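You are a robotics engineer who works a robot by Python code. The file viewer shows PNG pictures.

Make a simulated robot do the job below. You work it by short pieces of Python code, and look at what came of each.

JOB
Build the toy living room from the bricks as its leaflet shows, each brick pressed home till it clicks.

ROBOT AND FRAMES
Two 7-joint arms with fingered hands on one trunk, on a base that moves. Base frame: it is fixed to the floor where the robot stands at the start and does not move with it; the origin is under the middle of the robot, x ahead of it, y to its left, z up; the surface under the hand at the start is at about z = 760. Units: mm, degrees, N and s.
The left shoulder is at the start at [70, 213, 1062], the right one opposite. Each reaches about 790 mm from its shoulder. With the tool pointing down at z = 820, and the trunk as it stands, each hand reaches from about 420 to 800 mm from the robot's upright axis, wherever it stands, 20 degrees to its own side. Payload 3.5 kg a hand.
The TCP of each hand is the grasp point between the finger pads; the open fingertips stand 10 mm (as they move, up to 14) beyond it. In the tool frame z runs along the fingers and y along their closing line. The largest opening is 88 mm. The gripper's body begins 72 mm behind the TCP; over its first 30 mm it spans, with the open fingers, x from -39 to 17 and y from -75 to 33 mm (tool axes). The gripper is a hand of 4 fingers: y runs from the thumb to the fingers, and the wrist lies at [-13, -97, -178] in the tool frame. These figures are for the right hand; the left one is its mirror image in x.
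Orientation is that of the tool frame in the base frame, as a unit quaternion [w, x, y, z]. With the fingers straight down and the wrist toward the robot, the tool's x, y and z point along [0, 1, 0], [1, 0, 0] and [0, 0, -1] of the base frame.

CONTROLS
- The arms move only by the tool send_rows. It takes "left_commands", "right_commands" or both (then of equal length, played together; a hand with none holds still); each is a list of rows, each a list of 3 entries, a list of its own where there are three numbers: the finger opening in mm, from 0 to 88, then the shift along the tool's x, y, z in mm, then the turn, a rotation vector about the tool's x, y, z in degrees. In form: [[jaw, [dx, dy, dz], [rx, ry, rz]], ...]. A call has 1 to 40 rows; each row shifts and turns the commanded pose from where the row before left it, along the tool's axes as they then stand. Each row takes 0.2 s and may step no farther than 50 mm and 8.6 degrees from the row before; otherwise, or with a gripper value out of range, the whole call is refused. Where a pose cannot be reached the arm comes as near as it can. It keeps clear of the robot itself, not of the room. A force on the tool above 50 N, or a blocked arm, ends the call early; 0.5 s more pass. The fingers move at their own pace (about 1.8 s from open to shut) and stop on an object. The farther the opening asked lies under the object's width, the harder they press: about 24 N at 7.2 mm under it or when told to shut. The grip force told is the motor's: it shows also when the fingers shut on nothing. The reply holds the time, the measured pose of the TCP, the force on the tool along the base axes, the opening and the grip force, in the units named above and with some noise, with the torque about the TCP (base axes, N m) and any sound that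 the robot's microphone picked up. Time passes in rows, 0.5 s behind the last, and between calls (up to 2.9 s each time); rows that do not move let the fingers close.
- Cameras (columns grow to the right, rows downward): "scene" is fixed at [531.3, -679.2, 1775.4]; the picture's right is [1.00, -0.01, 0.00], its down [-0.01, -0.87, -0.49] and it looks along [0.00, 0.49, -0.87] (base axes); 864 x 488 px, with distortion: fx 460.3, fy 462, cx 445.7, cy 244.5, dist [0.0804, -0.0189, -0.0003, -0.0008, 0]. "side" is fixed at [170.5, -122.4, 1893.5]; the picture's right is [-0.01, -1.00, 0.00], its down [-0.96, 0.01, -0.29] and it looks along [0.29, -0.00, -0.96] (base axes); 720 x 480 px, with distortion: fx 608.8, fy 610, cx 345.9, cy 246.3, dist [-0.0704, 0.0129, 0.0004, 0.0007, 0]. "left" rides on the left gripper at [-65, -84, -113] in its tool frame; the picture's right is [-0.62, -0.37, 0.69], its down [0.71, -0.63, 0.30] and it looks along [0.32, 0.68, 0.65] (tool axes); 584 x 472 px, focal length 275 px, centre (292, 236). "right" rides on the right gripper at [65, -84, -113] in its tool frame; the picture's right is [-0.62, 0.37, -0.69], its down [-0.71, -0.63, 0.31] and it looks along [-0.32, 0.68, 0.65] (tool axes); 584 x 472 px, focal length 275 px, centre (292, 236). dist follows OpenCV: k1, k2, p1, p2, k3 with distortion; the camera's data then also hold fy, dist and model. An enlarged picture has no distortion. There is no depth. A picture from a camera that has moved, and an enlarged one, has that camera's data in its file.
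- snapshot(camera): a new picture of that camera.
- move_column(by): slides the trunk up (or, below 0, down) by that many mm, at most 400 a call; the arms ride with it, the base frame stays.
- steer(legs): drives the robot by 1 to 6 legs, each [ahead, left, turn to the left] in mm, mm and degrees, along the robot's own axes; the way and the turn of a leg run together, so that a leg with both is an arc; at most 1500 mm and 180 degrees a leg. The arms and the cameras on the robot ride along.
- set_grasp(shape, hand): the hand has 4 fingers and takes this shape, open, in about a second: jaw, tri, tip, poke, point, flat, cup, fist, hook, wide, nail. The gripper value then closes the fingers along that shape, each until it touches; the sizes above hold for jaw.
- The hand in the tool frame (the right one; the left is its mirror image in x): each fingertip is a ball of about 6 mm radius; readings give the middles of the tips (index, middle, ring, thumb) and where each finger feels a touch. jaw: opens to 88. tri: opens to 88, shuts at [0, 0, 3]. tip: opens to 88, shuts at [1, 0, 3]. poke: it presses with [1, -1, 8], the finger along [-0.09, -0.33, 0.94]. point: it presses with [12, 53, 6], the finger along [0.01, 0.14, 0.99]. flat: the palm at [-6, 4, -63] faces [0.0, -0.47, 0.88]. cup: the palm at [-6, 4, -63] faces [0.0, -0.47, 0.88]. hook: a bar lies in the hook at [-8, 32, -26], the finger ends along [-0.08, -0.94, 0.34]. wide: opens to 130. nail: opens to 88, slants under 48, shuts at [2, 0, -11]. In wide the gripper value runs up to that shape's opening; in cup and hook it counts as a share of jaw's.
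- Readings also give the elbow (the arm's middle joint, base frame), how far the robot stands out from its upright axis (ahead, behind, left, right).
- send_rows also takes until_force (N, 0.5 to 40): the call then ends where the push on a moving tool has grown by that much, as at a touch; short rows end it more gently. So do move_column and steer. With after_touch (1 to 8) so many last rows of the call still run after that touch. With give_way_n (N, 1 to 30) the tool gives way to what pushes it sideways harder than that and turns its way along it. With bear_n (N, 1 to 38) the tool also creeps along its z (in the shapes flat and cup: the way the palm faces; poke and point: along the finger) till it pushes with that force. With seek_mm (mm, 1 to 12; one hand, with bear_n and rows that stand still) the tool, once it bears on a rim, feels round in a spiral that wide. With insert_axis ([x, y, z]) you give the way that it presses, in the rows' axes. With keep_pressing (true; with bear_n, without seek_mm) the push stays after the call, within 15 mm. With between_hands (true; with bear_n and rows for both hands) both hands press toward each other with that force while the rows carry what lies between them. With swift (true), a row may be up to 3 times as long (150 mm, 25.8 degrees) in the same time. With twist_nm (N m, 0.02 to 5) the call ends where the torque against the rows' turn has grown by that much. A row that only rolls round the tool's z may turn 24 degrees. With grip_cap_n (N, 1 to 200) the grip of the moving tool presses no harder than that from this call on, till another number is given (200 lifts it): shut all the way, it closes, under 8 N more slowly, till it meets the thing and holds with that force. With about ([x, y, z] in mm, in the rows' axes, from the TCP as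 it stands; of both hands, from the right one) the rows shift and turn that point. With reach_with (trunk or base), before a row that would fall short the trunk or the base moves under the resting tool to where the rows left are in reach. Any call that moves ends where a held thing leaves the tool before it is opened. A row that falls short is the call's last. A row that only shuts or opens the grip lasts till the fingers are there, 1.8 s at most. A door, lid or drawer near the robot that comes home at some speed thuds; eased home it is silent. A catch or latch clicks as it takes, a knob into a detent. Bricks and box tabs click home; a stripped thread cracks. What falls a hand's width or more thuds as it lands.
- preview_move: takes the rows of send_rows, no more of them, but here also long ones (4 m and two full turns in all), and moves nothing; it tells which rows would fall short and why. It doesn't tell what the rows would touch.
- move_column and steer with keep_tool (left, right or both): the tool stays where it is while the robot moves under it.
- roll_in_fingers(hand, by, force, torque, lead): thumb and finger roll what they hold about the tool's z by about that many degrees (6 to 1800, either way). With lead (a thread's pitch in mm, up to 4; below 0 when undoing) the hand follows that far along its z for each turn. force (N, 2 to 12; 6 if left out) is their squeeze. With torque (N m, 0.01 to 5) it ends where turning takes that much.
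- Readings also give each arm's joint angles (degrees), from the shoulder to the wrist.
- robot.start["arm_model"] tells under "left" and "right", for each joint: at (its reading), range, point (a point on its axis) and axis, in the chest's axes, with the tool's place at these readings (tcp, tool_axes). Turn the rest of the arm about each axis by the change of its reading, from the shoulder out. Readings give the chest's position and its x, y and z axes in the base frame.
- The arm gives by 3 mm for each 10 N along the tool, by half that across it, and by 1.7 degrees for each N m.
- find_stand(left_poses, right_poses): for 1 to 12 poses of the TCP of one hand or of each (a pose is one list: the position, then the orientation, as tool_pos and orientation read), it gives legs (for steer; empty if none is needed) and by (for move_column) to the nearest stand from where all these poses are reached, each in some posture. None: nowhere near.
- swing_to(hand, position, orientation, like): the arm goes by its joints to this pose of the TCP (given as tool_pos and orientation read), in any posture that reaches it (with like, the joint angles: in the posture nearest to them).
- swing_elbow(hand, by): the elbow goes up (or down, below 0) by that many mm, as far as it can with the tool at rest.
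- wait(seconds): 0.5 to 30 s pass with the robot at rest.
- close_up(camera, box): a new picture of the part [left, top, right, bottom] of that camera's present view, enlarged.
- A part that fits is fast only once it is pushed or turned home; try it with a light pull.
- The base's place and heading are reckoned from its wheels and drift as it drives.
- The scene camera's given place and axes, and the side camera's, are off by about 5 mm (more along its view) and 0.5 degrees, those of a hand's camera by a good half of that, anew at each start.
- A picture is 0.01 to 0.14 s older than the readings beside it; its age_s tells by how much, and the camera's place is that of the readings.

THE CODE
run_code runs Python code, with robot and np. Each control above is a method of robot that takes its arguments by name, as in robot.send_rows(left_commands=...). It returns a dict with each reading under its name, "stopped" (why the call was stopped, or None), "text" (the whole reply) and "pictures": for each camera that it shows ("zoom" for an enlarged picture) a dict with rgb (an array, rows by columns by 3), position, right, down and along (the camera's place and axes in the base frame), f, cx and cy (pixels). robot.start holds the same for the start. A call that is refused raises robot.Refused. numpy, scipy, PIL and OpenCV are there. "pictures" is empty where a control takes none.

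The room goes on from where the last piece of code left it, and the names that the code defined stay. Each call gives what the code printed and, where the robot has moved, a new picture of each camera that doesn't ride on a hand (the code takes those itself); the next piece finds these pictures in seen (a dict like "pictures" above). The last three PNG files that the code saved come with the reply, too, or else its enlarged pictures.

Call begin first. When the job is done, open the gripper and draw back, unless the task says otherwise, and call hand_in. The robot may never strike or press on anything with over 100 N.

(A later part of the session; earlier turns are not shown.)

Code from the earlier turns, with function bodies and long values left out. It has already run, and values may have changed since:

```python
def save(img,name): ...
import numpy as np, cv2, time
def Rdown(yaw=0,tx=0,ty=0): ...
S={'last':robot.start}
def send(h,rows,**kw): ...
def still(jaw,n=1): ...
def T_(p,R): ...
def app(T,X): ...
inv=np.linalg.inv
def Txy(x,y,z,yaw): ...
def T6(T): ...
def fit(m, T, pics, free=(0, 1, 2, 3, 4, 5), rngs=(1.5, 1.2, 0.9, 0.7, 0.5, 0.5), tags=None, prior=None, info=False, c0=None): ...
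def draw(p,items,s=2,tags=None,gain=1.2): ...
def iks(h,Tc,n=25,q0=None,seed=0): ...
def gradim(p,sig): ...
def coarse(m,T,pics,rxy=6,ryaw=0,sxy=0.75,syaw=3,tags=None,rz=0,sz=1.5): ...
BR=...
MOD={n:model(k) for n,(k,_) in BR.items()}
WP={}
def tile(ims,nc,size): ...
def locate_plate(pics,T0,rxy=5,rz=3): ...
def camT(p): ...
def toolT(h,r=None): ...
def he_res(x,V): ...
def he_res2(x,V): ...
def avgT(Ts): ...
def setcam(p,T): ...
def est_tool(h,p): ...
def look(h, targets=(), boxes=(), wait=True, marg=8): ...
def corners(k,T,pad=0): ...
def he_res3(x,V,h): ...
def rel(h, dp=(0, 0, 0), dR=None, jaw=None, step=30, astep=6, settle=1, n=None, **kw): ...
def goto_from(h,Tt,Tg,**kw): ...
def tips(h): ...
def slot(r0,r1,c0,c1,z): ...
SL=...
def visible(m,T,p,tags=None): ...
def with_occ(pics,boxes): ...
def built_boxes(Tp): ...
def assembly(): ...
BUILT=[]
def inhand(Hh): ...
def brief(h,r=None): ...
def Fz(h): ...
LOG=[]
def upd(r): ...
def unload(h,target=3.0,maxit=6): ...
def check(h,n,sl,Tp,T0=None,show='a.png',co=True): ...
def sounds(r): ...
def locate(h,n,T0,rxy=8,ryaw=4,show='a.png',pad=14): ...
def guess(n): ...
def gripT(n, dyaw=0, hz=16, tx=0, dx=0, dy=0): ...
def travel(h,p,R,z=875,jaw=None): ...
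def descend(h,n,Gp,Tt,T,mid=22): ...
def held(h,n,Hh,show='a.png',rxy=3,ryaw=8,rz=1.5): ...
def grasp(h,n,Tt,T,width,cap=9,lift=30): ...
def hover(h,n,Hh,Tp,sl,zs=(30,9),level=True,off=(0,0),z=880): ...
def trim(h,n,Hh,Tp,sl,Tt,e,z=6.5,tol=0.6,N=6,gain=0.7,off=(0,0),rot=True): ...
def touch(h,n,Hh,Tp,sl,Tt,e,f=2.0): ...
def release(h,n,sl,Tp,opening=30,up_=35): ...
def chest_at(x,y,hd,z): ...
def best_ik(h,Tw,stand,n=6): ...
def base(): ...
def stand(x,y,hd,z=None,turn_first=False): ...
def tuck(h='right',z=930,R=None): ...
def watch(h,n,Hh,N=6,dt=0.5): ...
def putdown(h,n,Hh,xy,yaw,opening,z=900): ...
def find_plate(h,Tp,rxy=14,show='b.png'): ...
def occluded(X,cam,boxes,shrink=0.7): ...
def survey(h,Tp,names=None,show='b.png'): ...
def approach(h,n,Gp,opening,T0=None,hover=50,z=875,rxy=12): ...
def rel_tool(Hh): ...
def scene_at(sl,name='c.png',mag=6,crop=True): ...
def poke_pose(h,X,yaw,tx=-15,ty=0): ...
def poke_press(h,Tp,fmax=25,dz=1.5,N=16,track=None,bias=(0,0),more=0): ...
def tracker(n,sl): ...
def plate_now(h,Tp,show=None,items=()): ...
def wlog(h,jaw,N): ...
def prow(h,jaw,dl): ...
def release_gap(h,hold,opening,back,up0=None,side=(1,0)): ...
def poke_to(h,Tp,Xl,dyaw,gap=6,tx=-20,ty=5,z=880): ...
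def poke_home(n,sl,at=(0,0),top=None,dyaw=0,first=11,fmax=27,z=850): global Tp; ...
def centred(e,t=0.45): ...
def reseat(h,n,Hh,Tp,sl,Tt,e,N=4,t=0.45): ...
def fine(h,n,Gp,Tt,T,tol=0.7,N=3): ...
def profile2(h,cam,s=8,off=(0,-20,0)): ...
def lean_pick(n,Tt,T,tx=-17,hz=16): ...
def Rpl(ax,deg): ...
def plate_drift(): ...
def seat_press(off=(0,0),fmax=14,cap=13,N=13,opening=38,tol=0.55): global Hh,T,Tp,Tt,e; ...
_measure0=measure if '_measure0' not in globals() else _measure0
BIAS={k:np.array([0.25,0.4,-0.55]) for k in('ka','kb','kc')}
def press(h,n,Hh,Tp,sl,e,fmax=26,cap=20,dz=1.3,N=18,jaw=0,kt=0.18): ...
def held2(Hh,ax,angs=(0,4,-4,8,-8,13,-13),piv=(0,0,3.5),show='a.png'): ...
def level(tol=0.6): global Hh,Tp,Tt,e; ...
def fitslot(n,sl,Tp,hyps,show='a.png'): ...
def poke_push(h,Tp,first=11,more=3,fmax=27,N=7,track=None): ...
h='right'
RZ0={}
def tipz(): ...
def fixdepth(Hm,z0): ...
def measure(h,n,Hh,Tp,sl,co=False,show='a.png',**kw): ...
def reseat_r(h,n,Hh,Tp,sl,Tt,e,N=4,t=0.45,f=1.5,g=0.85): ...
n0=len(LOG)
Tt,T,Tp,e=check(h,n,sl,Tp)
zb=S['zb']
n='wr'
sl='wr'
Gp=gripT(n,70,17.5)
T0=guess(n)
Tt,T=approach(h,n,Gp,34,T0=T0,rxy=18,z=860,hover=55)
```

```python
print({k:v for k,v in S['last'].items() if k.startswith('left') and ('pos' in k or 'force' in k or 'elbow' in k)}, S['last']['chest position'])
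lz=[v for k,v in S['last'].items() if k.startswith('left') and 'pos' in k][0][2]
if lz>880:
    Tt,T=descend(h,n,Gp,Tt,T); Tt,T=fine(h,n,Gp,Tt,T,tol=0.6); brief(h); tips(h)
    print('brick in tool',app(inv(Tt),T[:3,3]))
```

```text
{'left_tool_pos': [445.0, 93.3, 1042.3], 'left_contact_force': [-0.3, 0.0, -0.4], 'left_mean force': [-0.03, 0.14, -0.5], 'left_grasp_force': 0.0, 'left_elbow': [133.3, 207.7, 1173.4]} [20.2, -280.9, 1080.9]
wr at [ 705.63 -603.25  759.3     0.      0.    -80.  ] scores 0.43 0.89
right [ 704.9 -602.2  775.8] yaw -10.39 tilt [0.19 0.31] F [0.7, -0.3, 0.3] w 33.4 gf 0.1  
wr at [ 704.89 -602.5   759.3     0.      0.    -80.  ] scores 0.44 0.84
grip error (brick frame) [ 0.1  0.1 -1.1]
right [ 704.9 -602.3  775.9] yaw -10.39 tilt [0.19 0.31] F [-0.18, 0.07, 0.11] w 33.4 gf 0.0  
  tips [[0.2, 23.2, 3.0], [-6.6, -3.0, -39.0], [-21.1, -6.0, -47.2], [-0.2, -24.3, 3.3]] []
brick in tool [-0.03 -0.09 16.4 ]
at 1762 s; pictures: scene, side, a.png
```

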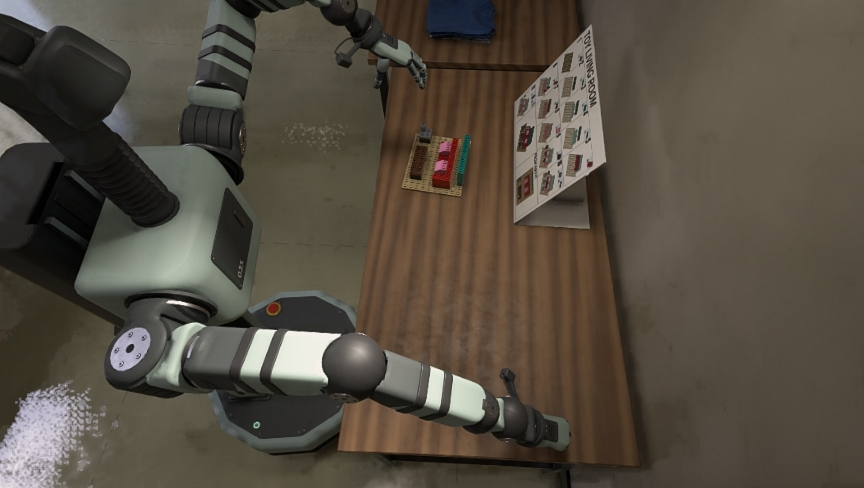

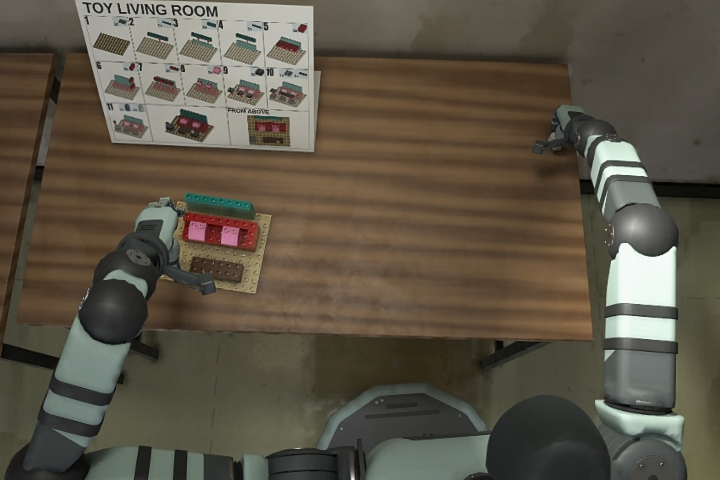

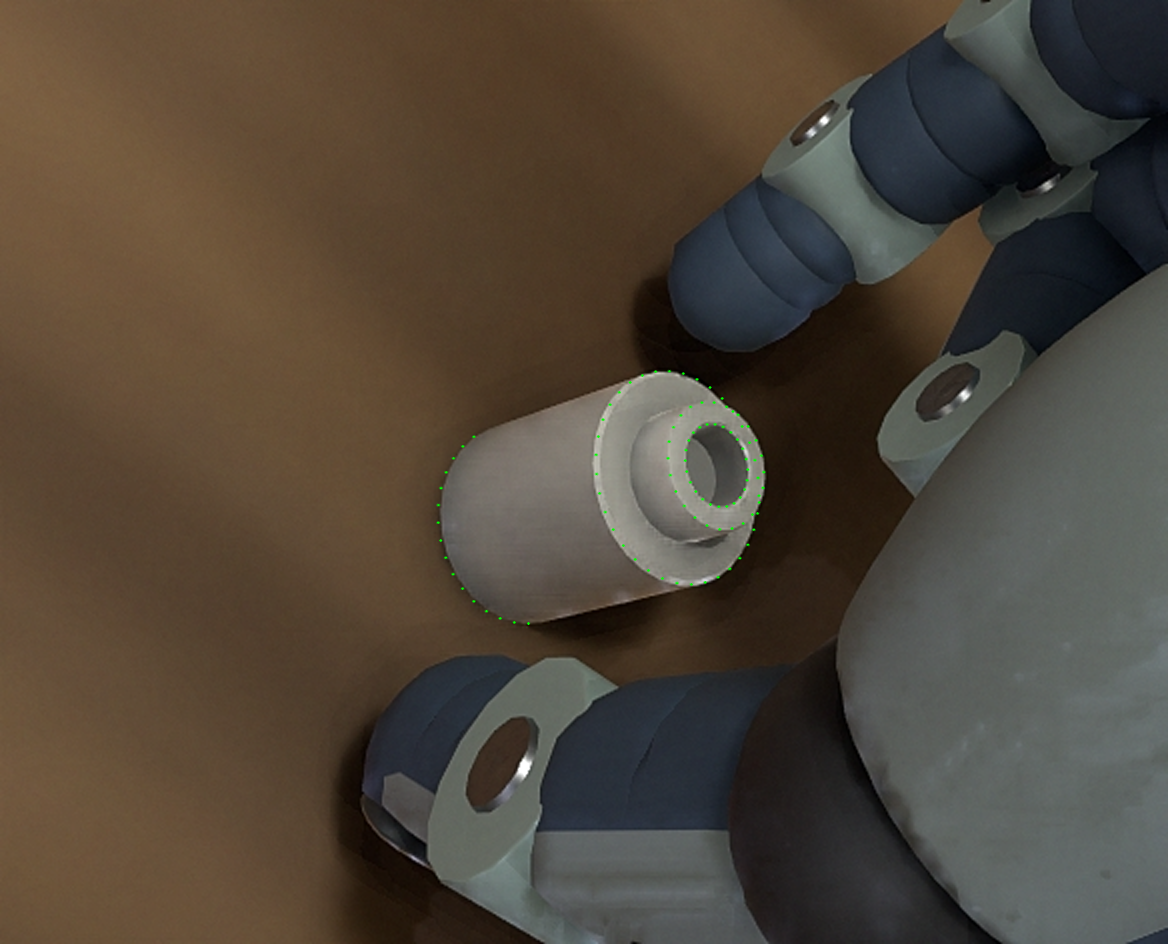

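```python
rel(h,[0,0,1.2],settle=2); Tt,T,s=locate(h,n,T,rxy=3,ryaw=2); Tt,T=fine(h,n,Gp,Tt,T,tol=0.6); bt=app(inv(Tt),T[:3,3]); print('brick in tool',bt)
Hh=grasp(h,n,Tt,T,15.6,cap=6); tips(h); print(np.round(Hh,2))
```

```text
wr at [ 705.65 -603.24  759.3     0.      0.    -80.  ] scores 0.44 0.85
wr at [ 704.91 -603.19  759.3     0.      0.    -80.  ] scores 0.45 0.85
grip error [ 0.41 -0.19 -0.26]
brick in tool [ 0.34  0.1  17.24]
right [ 705.  -603.5  776.7] yaw -10.39 tilt [0.19 0.31] F [0.0, 0.17, -0.03] w 10.4 gf 5.9  
  tips [[1.4, 11.5, 4.6], [-6.6, -2.4, -48.8], [-21.2, -4.6, -54.7], [0.3, -13.5, 3.1]] ['right_touch: [[0.3, 7.1, 2.4], -, -, [0.5, -7.6, 3.0]]']
held [ 703.86 -603.06  760.07   -0.75   -0.46  -79.99] score 0.73 tool in brick [ 0.79  0.61 16.47]
right [ 706.  -604.   807.4] yaw -10.39 tilt [0.03 0.32] F [0.9, 0.4, -0.2] w 10.4 gf 5.9  
held [ 704.45 -603.06  790.02   -0.9    -0.58  -79.94] score 0.72 tool in brick [ 0.84  0.65 16.42]
  tips [[1.4, 11.5, 4.6], [-6.3, -1.9, -49.0], [-21.1, -4.0, -54.2], [0.3, -13.5, 3.1]] ['right_touch: [[0.0, 6.4, 4.1], -, -, [0.2, -7.9, 2.3]]']
[[-0.94  0.35  0.02  0.25]
 [ 0.35  0.94  0.01 -1.04]
 [-0.02  0.01 -1.   16.42]
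 [ 0.    0.    0.    1.  ]]
at 1770 s; pictures: scene, side, a.png
```

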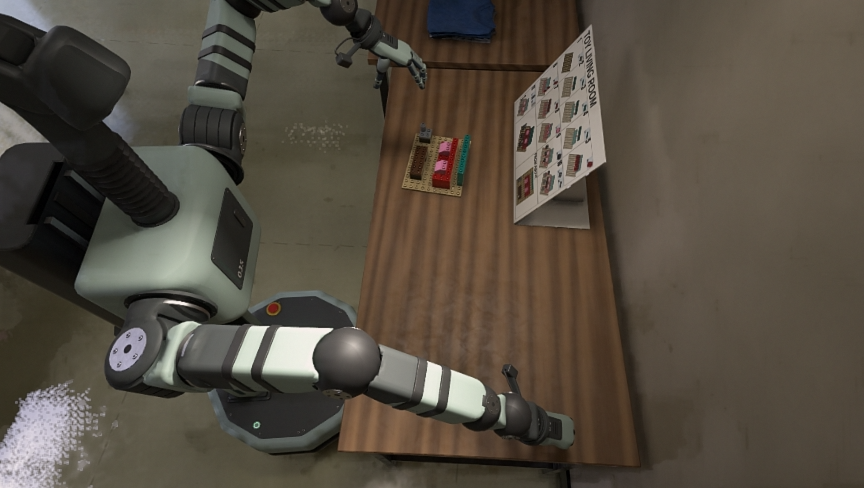

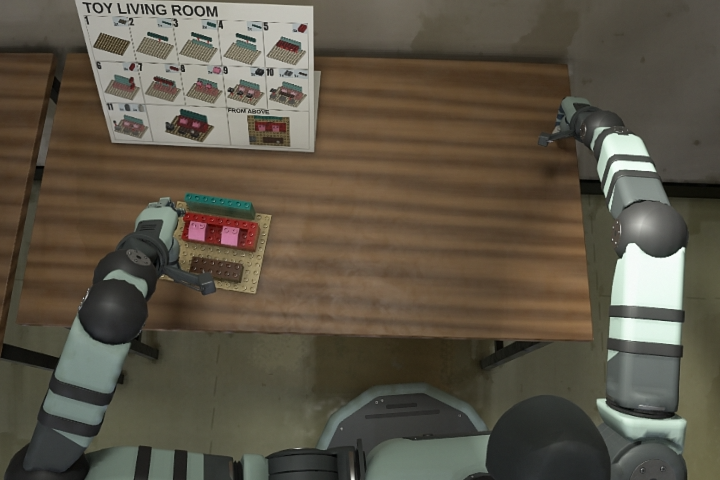

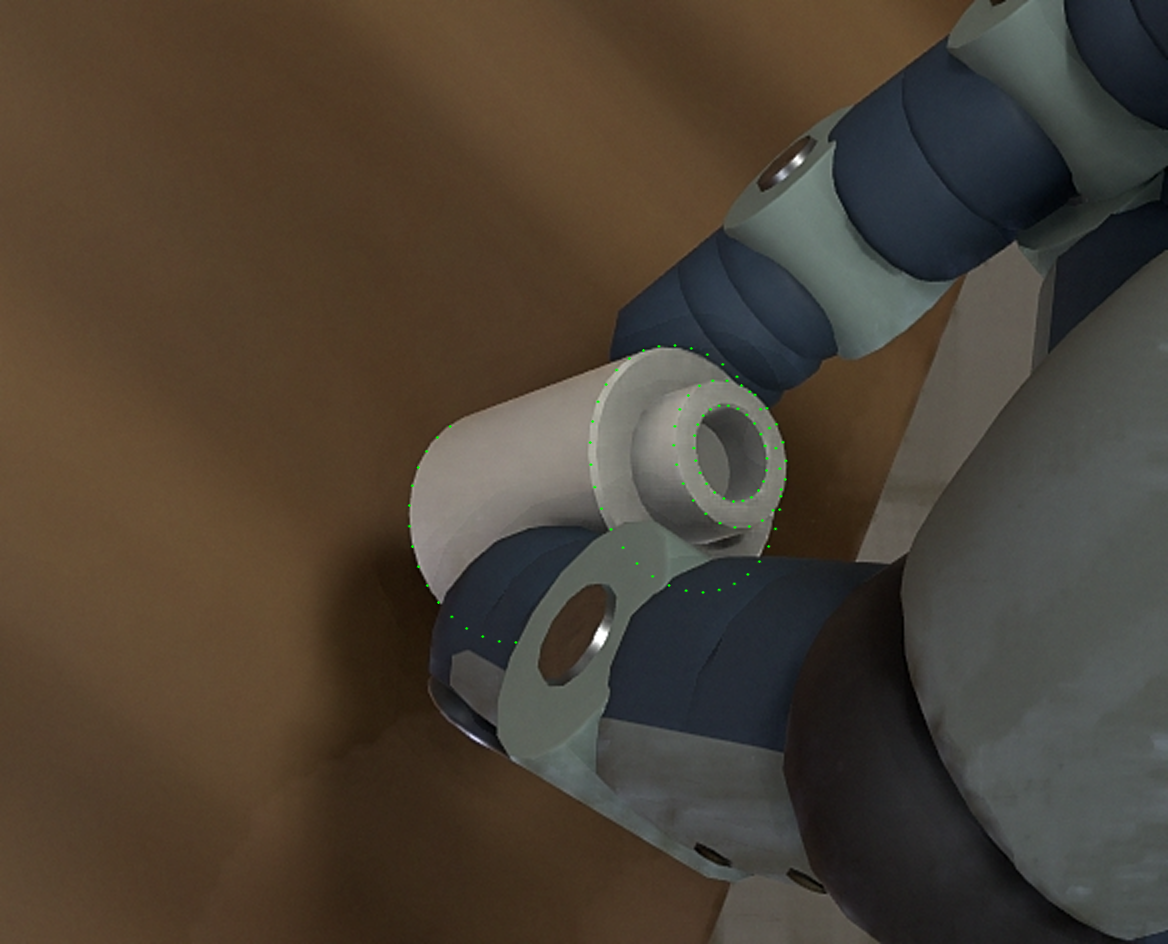

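```python
def measure(h,n,Hh,Tp,sl,co=False,show='a.png',**kw):
    Tt,T,Tp,e=_measure0(h,n,Hh,Tp,sl,co=co,show=show,**kw)
    if n in BIAS:
        T=T.copy(); T[:3,3]-=Tp[:3,:3]@BIAS[n]; e=e.copy(); e[:3]-=BIAS[n]
    if n in RZ0:
        T=Tt@fixdepth(inv(Tt)@T,RZ0[n]); e=T6(inv(Tp@SL[sl])@T); print('   depth-fixed',e)
    if BR[n][0][2]=='round': e=e.copy(); e[5]=0
    return Tt,T,Tp,e
RZ0['wr']=17.3; Hh=fixdepth(Hh,17.3)
tuck(z=880); brief(h)
upd(robot.move_column(by=float(1140-S['last']['chest position'][2]))); brief(h)
stand(-36,210,0,1140); brief(h); tips(h)
tg=Tp@SL[sl]@inv(Hh); print(T6(tg)); o=best_ik(h,tg,(*base(),1140)); print(o[0],np.round(o[1]))
travel(h,tg[:3,3]+[0,0,70],tg[:3,:3],z=900); brief(h)
Tp=find_plate(h,Tp,rxy=22)
```

```text
right [ 508.5 -457.5  880.6] yaw -0.16 tilt [-0.41 -0.24] F [1.0, 0.0, 0.3] w 12.3 gf 6.2  
right [ 507.4 -457.7  940.2] yaw -0.32 tilt [-0.33 -0.49] F [-1.2, 0.4, -0.7] w 12.3 gf 5.7  
base [-35.3 211.4  -1.5] None
right [449.9  32.5 939.7] yaw -1.05 tilt [-0.25 -0.4 ] F [0.4, -0.4, 0.1] w 9.4 gf 6.2  
  tips [[1.0, 10.7, 3.4], [-6.6, -1.8, -49.6], [-20.7, -2.6, -55.4], [1.4, -11.5, 3.1]] ['right_touch: [[1.0, 7.7, 4.2], -, -, [1.4, -7.8, 3.0]]']
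[466.96  62.36 808.83 179.65  -1.14 146.44]
45.83810841841259 [110.  32.  29.  98.   1.  -7. -80.]
right [467.2  62.5 880.1] yaw 56.54 tilt [-0.03  1.09] F [-0.4, 0.3, 0.7] w 9.4 gf 5.6  
plate [523.37  84.18 759.63  -0.14   0.19 -13.76] moved [-6.94 -4.09 -0.55] 0.46 0.53
at 1782 s; pictures: scene, side, b.png
```

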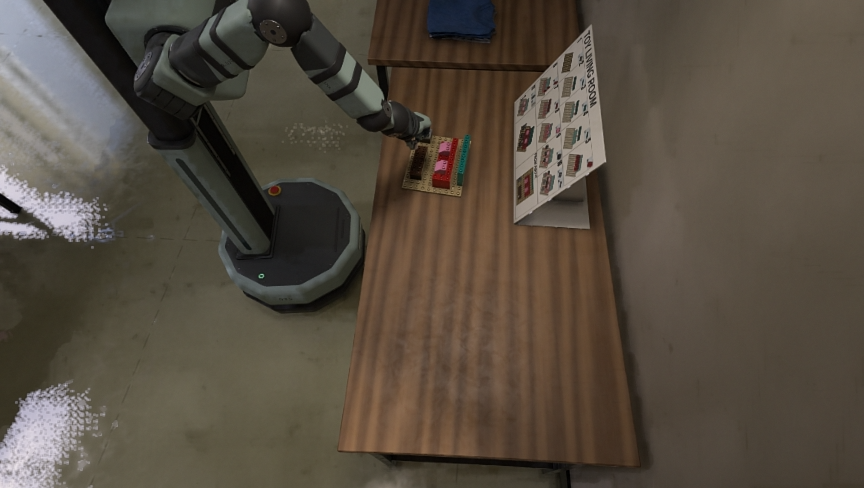

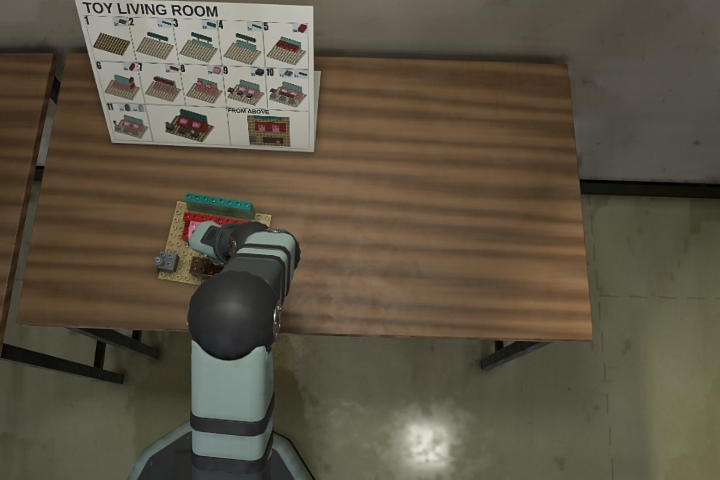

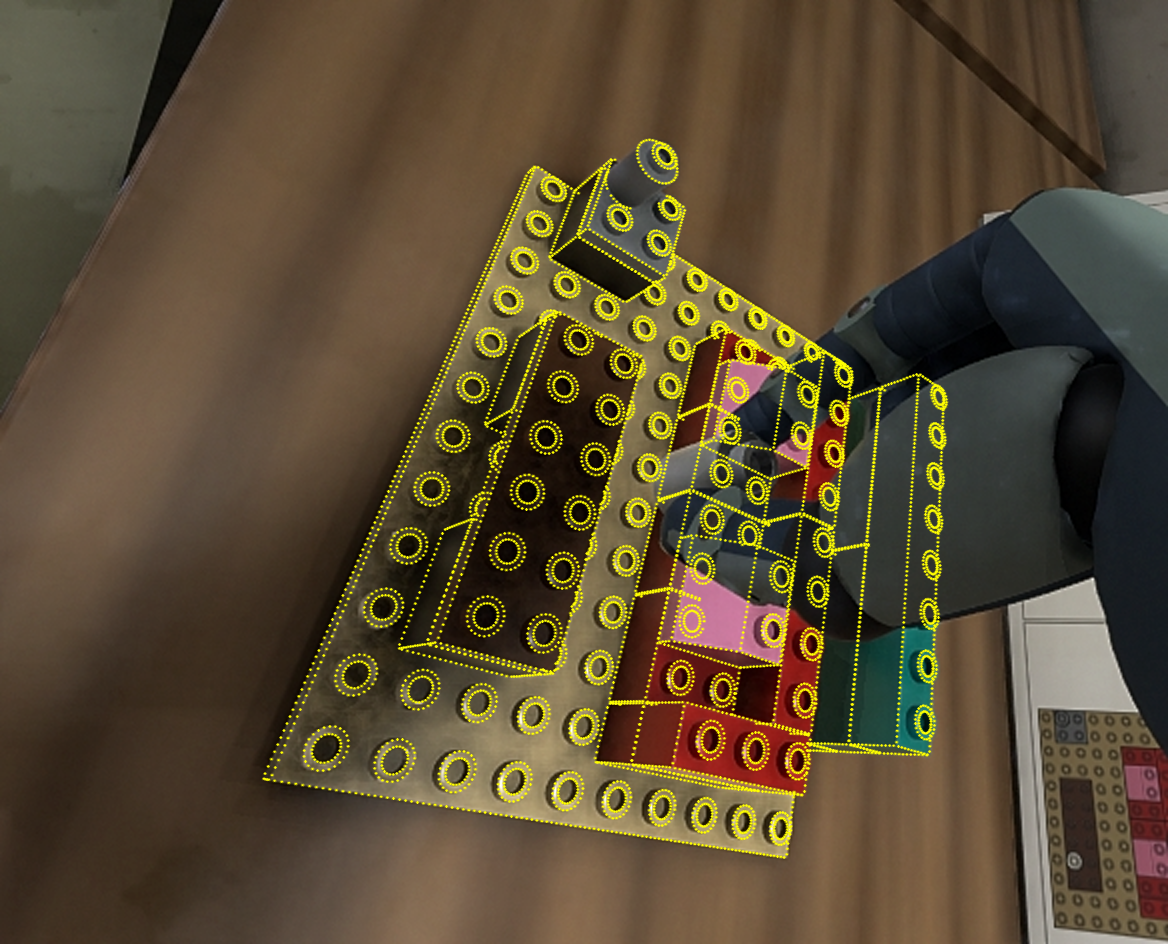

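```python
Tt,Hh,Tp,e=hover(h,n,Hh,Tp,sl,zs=(30,10),z=870); brief(h); tips(h)
Tt,Hh,Tp,e=trim(h,n,Hh,Tp,sl,Tt,e,z=6.5,tol=0.5,gain=0.6,N=7,rot=False); brief(h)
```

```text
brick in slot [-0.26  0.41 30.35 -0.4   2.36  0.16] scores 0.74 0.56 plate [523.83  84.03 758.81 -13.86]
   depth-fixed [-1.15 -0.18 31.57 -0.4   2.36  0.16]
right [461.7  58.9 818.1] yaw 55.68 tilt [-1.29 -0.68] F [0.0, -0.7, 0.1] w 9.4 gf 5.7  
brick in slot [ 1.55  1.13  7.65 -0.5   0.6  -0.2 ] scores 0.71 0.54 plate [523.35  84.41 758.44 -13.75]
   depth-fixed [ 0.08  0.2   9.5  -0.5   0.6  -0.2 ]
right [461.7  58.7 818.3] yaw 55.68 tilt [-1.29 -0.68] F [0.18, -0.25, -0.22] w 9.4 gf 5.8  
  tips [[1.0, 10.7, 3.4], [-6.6, -1.8, -49.6], [-20.7, -2.6, -55.4], [1.4, -11.5, 3.1]] ['right_touch: [[0.9, 7.4, 3.9], -, -, [1.4, -8.4, 2.9]]']
brick in slot [ 2.25  0.95  5.63 -0.38  0.45 -0.2 ] scores 0.71 0.55 plate [523.6   84.83 758.93 -13.81]
   depth-fixed [ 0.92  0.1   7.3  -0.38  0.45 -0.2 ]
brick in slot [ 1.08  0.57  5.21 -0.36  0.37 -0.2 ] scores 0.73 0.54 plate [523.57  85.7  758.6  -13.77]
   depth-fixed [-0.14 -0.2   6.75 -0.36  0.37 -0.2 ]
right [460.7  60.1 815.2] yaw 55.68 tilt [-1.32 -0.79] F [0.15, 0.1, 0.06] w 9.4 gf 6.1
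at 1789 s; pictures: scene, side, a.png
```

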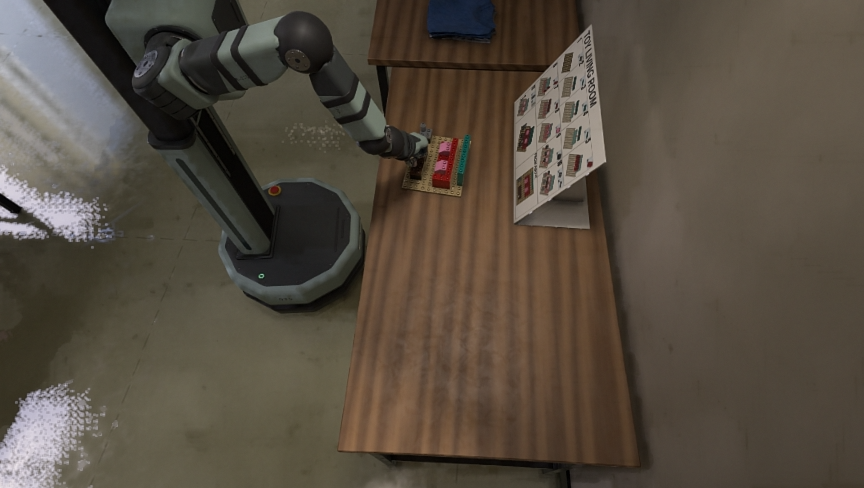

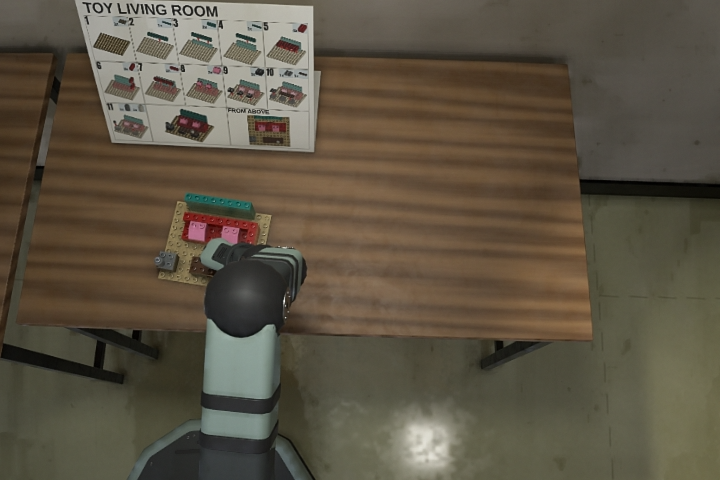

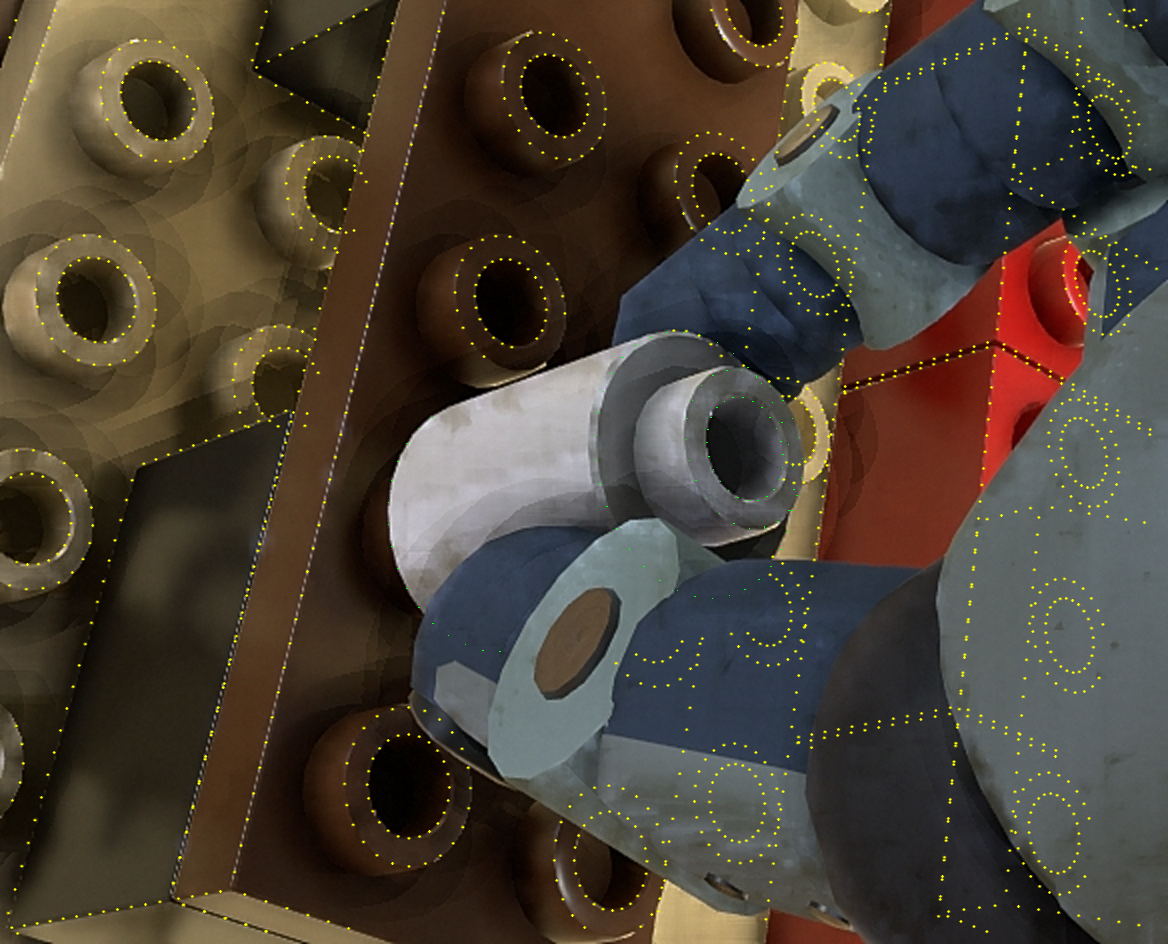

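```python
RZ0['wr']=17.6
n0=len(LOG)
Tt,Hh,Tp,e=touch(h,n,Hh,Tp,sl,Tt,e,f=1.5); tips(h); print(LOG[n0:])
Tt,Hh,Tp,e=reseat_r(h,n,Hh,Tp,sl,Tt,e,N=3); tips(h); print(centred(e),LOG[n0:])
```

```text
right [460.6  58.2 811.7] yaw 55.68 tilt [-1.32 -0.79] F [-0.2, -0.5, -0.4] w 9.4 gf 5.8 STOP: stopped in row 11 (right hand): the force on the tool changed by as much as was asked; the 
brick in slot [ 1.17  0.9   1.55 -0.39  0.58 -0.19] scores 0.72 0.52 plate [523.92  83.77 758.85 -13.82]
   depth-fixed [ 0.04  0.19  2.97 -0.39  0.58 -0.19]
  tips [[1.0, 10.7, 3.4], [-6.6, -1.8, -49.6], [-20.7, -2.6, -55.4], [1.4, -11.5, 3.1]] ['right_touch: [[1.1, 8.6, 3.9], -, -, [1.3, -7.2, 3.0]]']
[]
  tips [[1.0, 10.7, 3.4], [-6.6, -1.8, -49.6], [-20.7, -2.6, -55.4], [1.4, -11.5, 3.1]] ['right_touch: [[1.1, 8.6, 3.9], -, -, [1.3, -7.2, 3.0]]']
True []
at 1792 s; pictures: scene, side, a.png
```

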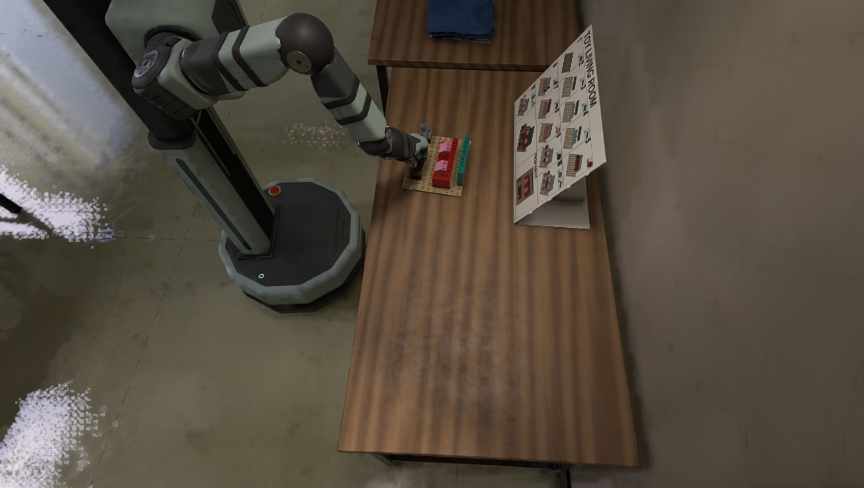

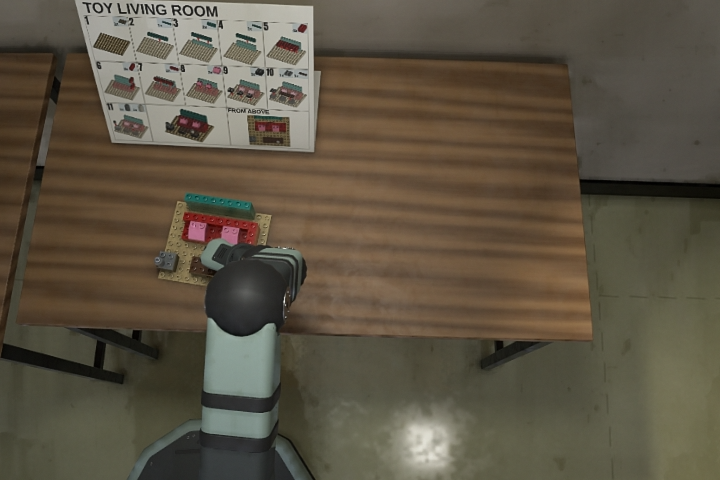

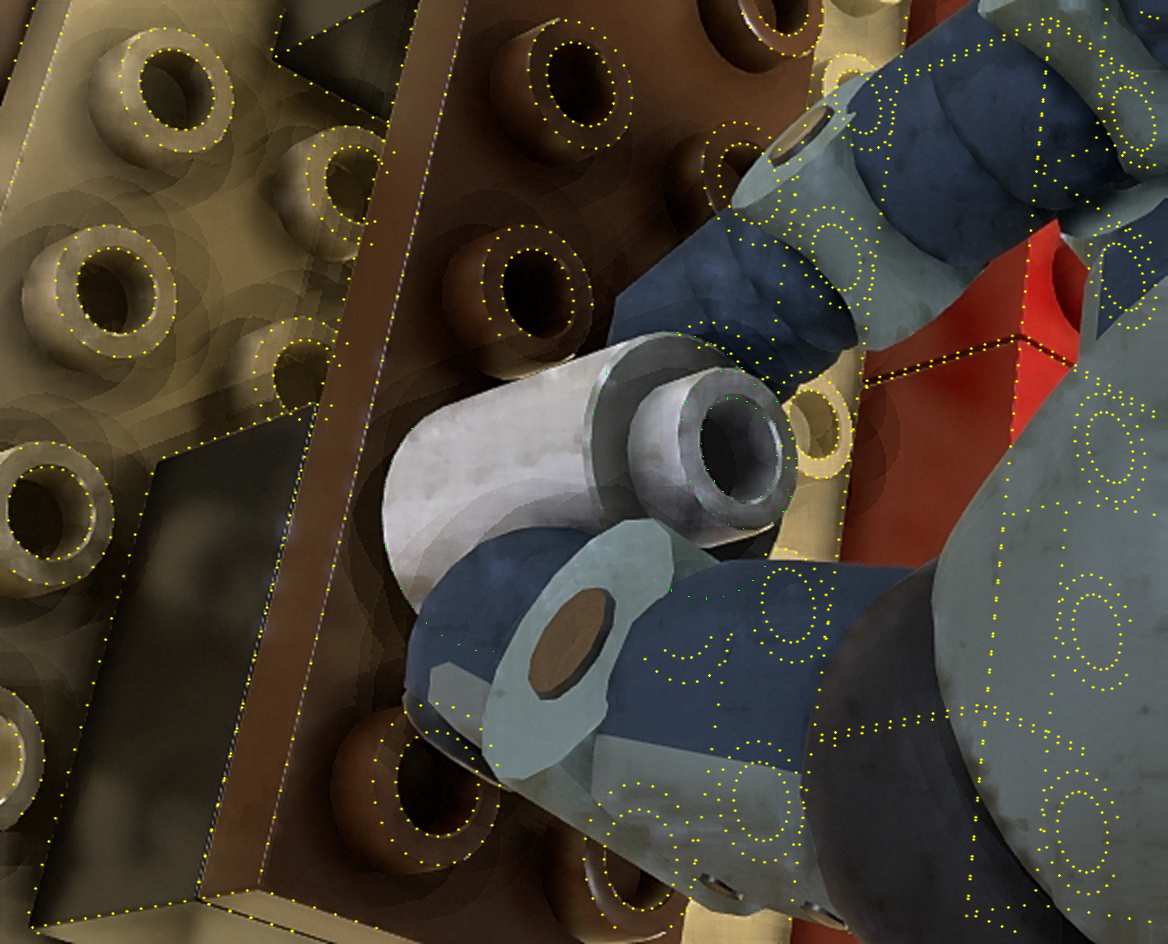

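```python
Tt,Hh,Tp,e,ok=press(h,n,Hh,Tp,sl,e,fmax=9,cap=9,dz=1.0,N=9,kt=0.15); tips(h); print(ok,LOG[n0:])
print('tips in plate',app(inv(Tp)@Tt,np.array(S['last'][h+'_fingertips'])[[0,3]]))
```

```text
right [460.7  58.7 810.8] yaw 55.68 tilt [-1.32 -0.79] F [-0.11, 0.04, 2.67] w 9.8 gf 9.3  
brick in slot [ 0.98  0.73  1.78 -0.01 -0.15 -0.18] scores 0.70 0.53 plate [523.36  84.17 758.48 -13.82]
   depth-fixed [ 0.71  0.56  2.12 -0.01 -0.15 -0.18]
right [460.6  58.8 810.5] yaw 55.68 tilt [-1.32 -0.79] F [-0.29, -0.12, 3.27] w 9.8 gf 8.8  
brick in slot [ 0.91  0.65  1.71 -0.17  0.29 -0.18] scores 0.75 0.53 plate [523.4   84.18 758.48 -13.82]
   depth-fixed [ 0.79  0.57  1.87 -0.17  0.29 -0.18]
right [460.7  60.  809.9] yaw 55.68 tilt [-1.43 -0.76] F [0.28, 0.46, 4.75] w 9.8 gf 9.0  
brick in slot [ 0.74  0.62  1.63  1.42  1.65 -0.15] scores 0.72 0.53 plate [523.97  85.17 759.4  -13.81]
   depth-fixed [ 0.98  0.77  1.35  1.42  1.65 -0.15]
right [459.5  58.4 809.9] yaw 55.68 tilt [-1.32 -0.79] F [-0.03, 0.25, 3.41] w 9.8 gf 8.3  
brick in slot [ 1.13  0.97 -0.62  0.88  4.39 -0.14] scores 0.75 0.52 plate [522.56  84.79 759.46 -13.8 ]
   depth-fixed [ 0.71  0.71 -0.11  0.88  4.39 -0.14]
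right [459.2  60.1 808.7] yaw 55.68 tilt [-1.43 -0.76] F [0.12, -0.1, 4.05] w 9.9 gf 9.0  
brick in slot [ 0.51  0.32  0.05  0.04 -1.1  -0.13] scores 0.71 0.52 plate [523.04  85.59 758.99 -13.87]
   depth-fixed [ 1.21  0.76 -0.81  0.04 -1.1  -0.13]
  ** t=1799.7 ['heard: click']
right [460.5  59.8 808.6] yaw 55.68 tilt [-1.43 -0.76] F [-0.45, -0.18, 5.15] w 9.9 gf 9.0  ['heard: click']
brick in slot [ 3.94  2.25 -2.93  1.26 -2.96 -0.16] scores 0.74 0.53 plate [523.84  84.79 759.67 -13.82]
   depth-fixed [ 2.66  1.45 -1.36  1.26 -2.96 -0.16]
  tips [[0.1, 11.0, 3.0], [-6.6, -1.8, -49.6], [-20.7, -2.6, -55.4], [0.0, -12.2, 1.6]] ['right_touch: [[-0.4, 7.1, 3.4], -, -, [0.1, -8.5, 3.3]]']
True [(1799.7, ['heard: click'])]
tips in plate [[-51.74 -29.49  45.44]
 [-59.79 -51.27  46.27]]
at 1800 s; pictures: scene, side, a.png
```

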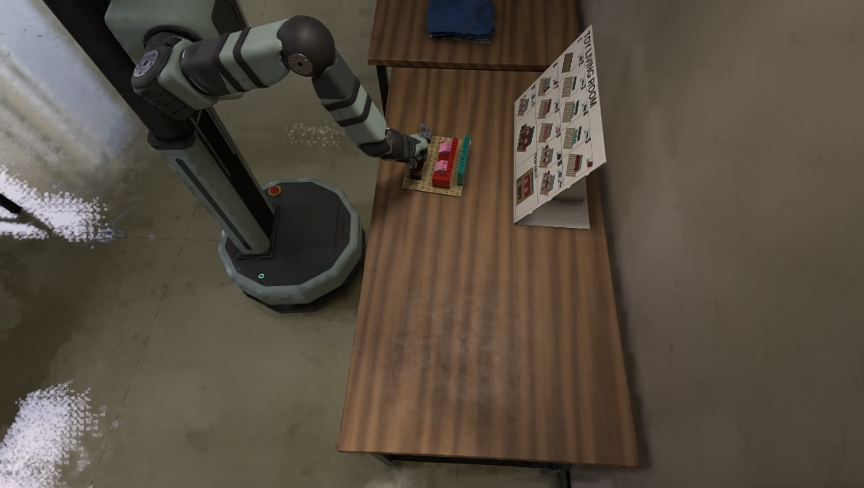

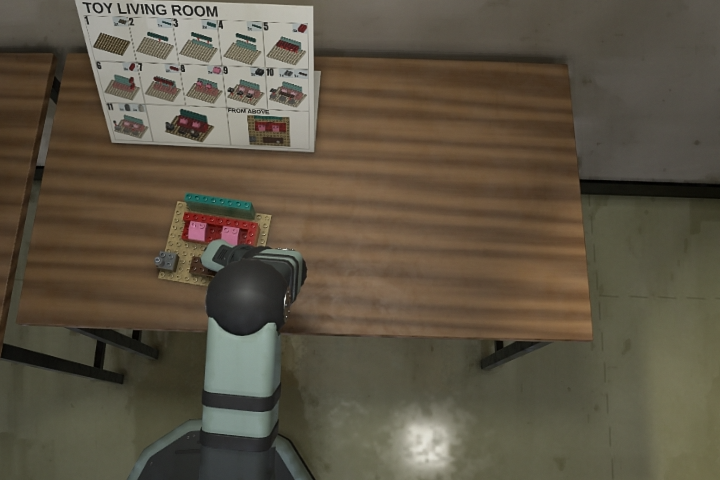

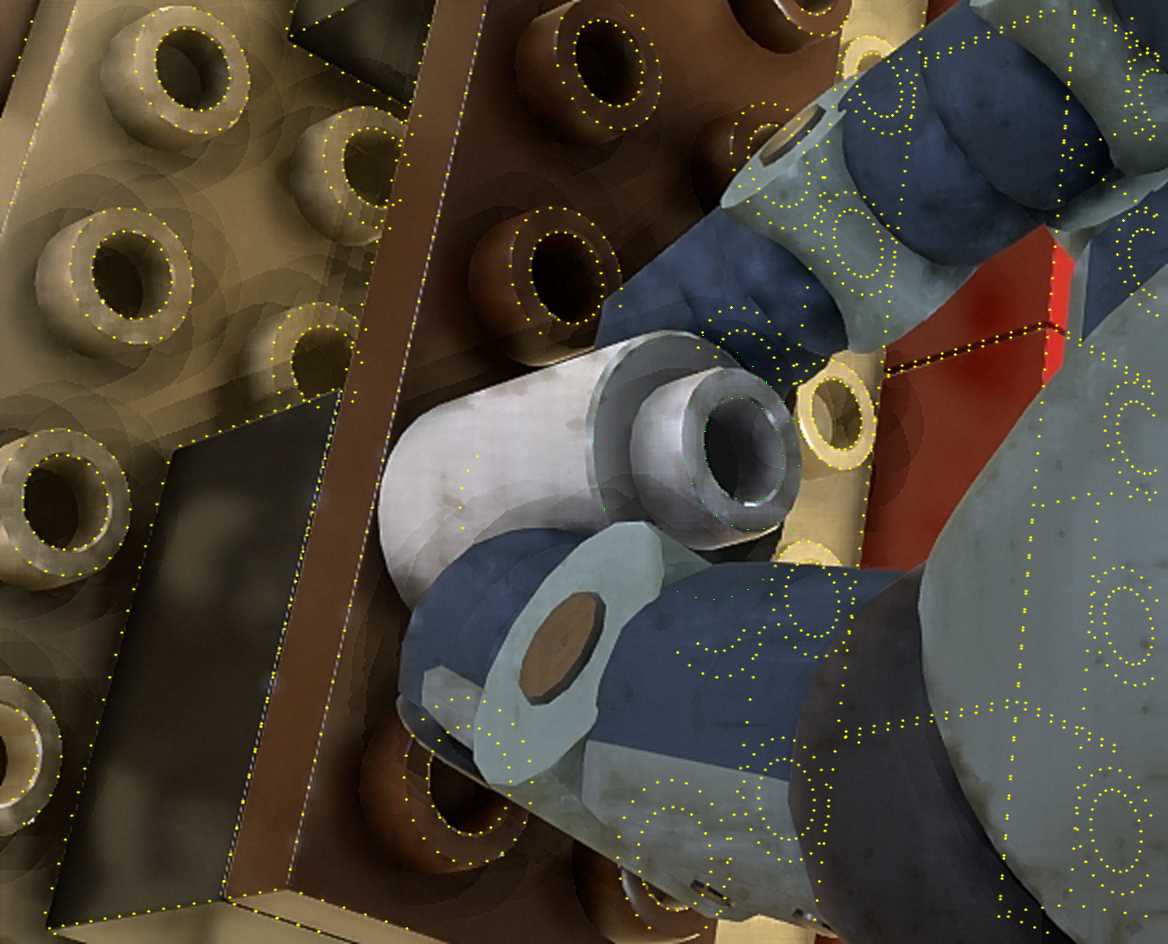

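```python
n0=len(LOG)
send(h,[prow(h,34,[0,0,1.0])]+still(34,3)); brief(h); tips(h)
send(h,[prow(h,34,[0,0,2.5])]*3+[prow(h,34,[0,0,4])]*2+[prow(h,34,[0,0,8])]*4); brief(h); tips(h)
RZ0.pop('wr',None)
Tt,T,Tp,e=check(h,n,sl,Tp); BUILT.append((n,sl)); print(LOG[n0:])
zb=S['zb']; with_occ([zb],[]); save(draw(zb,[(MOD['wr'],Tp@SL['wr'])],2,gain=1.3),'a.png')
T1,s=fit(MOD['wr'],Tp@SL['wr'],[zb],free=(2,),rngs=(1.5,1,0.7,0.5,0.5)); print('z only',T6(inv(Tp@SL['wr'])@T1),s)
```

```text
right [460.1  59.1 806.9] yaw 55.68 tilt [-1.32 -0.79] F [-0.26, -0.22, 0.19] w 33.0 gf 0.0  
  tips [[-0.5, 23.4, 3.5], [-7.0, -2.6, -40.2], [-21.1, -6.3, -46.6], [-0.3, -23.7, 2.9]] []
right [459.6  58.4 855. ] yaw 55.57 tilt [-1.21 -0.82] F [0.0, -0.2, 0.3] w 33.0 gf 0.1  
  tips [[-0.5, 23.4, 3.5], [-7.0, -2.6, -40.2], [-21.1, -6.3, -46.6], [-0.3, -23.7, 2.9]] []
brick in slot [ 0.61  0.4  -0.98 -0.03  0.16  0.01] scores 0.87 0.60 plate [523.54  85.1  759.37 -13.83]
[]
z only [ 0.    0.    0.17  0.    0.   -0.  ] 0.8490799250893776
at 1806 s; pictures: scene, side, a.png
```

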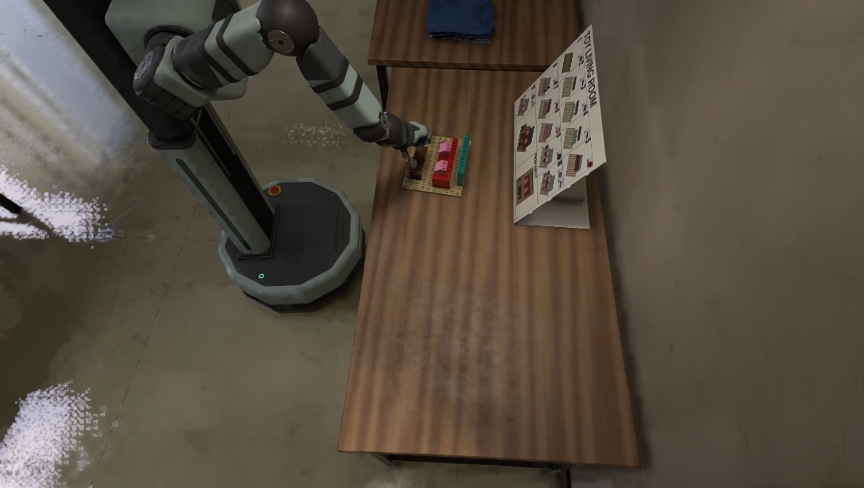

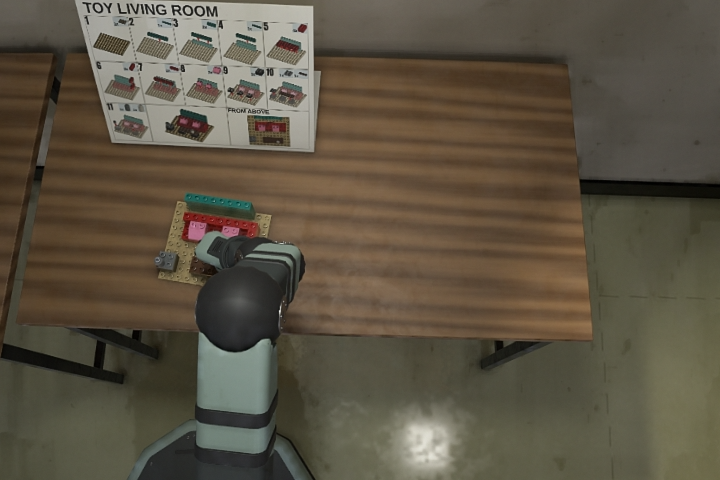

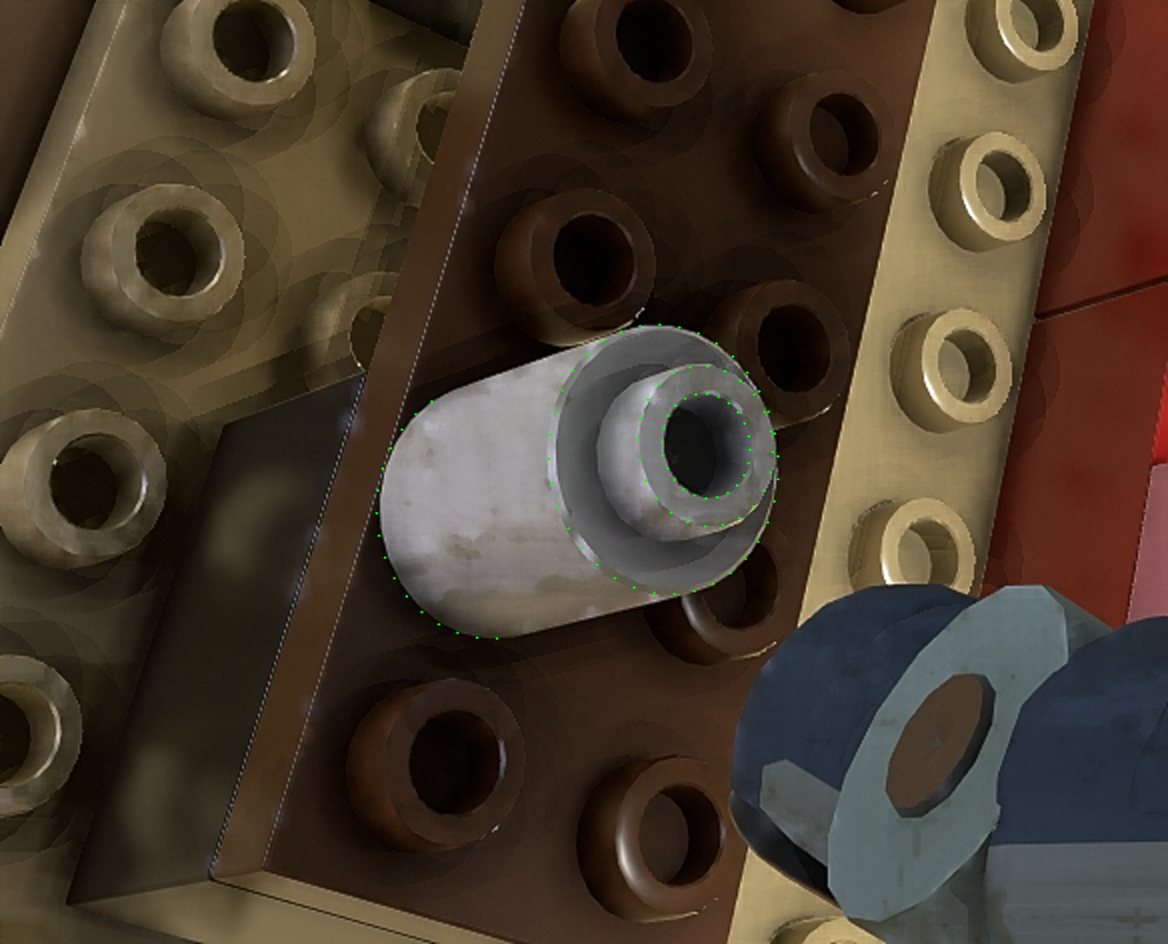

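```python
def zfit(items,Tp,rad=30):
    out={}
    for nn,s in items:
        k=BR[nn][0]; tg=Tp@SL[s]
        big=app(tg,[[sx*(k[0]*8+rad),sy*(k[1]*8+rad),z] for sx in(-1,1) for sy in(-1,1) for z in(-20,25)])
        Tt,p,zs=look('right',[corners(k,tg,10),big]); bb=built_boxes(Tp); A=assembly(); with_occ(zs,bb)
        Tq,sp=fit(A,Tp,zs,rngs=(1.5,1.2,0.9,0.7,0.5,0.5),tags=[0,1,2],c0=SL[s][:3,3])
        bb=built_boxes(Tq); with_occ(zs[:1],[b for b,(a,c) in zip(bb,BUILT) if c!=s])
        T1,sc=fit(MOD[nn],Tq@SL[s],zs[:1],free=(2,),rngs=(1.5,1,0.7,0.5,0.5)); out[s]=(round(float(T6(inv(Tq@SL[s])@T1)[2]),2),round(float(sc),2))
    return out
rel(h,[0,0,20])
for (X,Y,dy) in [(-10,95,70),(0,10,40),(10,-60,60)]:
    p=app(Tp,[X,Y,0]); travel(h,[p[0],p[1],872],Rdown(T6(Tp)[5]+dy),z=875); upd(robot.wait(seconds=0.5)); Tp=find_plate(h,Tp,rxy=5)
    print(zfit([b for b in BUILT if b[1] in('gr','wr','gp','bp','k0','k1','k2','pl','s0','s1')],Tp))
```

```text
plate [523.63  85.11 759.73  -0.02   0.11 -13.86] moved [ 0.09  0.   -0.03] 0.56 0.71
Traceback (most recent call last):
  File "code184", line 14, in <module>
    print(zfit([b for b in BUILT if b[1] in('gr','wr','gp','bp','k0','k1','k2','pl','s0','s1')],Tp))
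          ~~~~^^^^^^^^^^^^^^^^^^^^^^^^^^^^^^^^^^^^^^^^^^^^^^^^^^^^^^^^^^^^^^^^^^^^^^^^^^^^^^^^^^^^^
  File "code184", line 9, in zfit
    T1,sc=fit(MOD[nn],Tq@SL[s],zs[:1],free=(2,),rngs=(1.5,1,0.7,0.5,0.5)); out[s]=(round(float(T6(inv(Tq@SL[s])@T1)[2]),2),round(float(sc),2))
          ~~~^^^^^^^^^^^^^^^^^^^^^^^^^^^^^^^^^^^^^^^^^^^^^^^^^^^^^^^^^^^^
ValueError: need at least one array to concatenate
at 1813 s; pictures: scene, side, b.png
```

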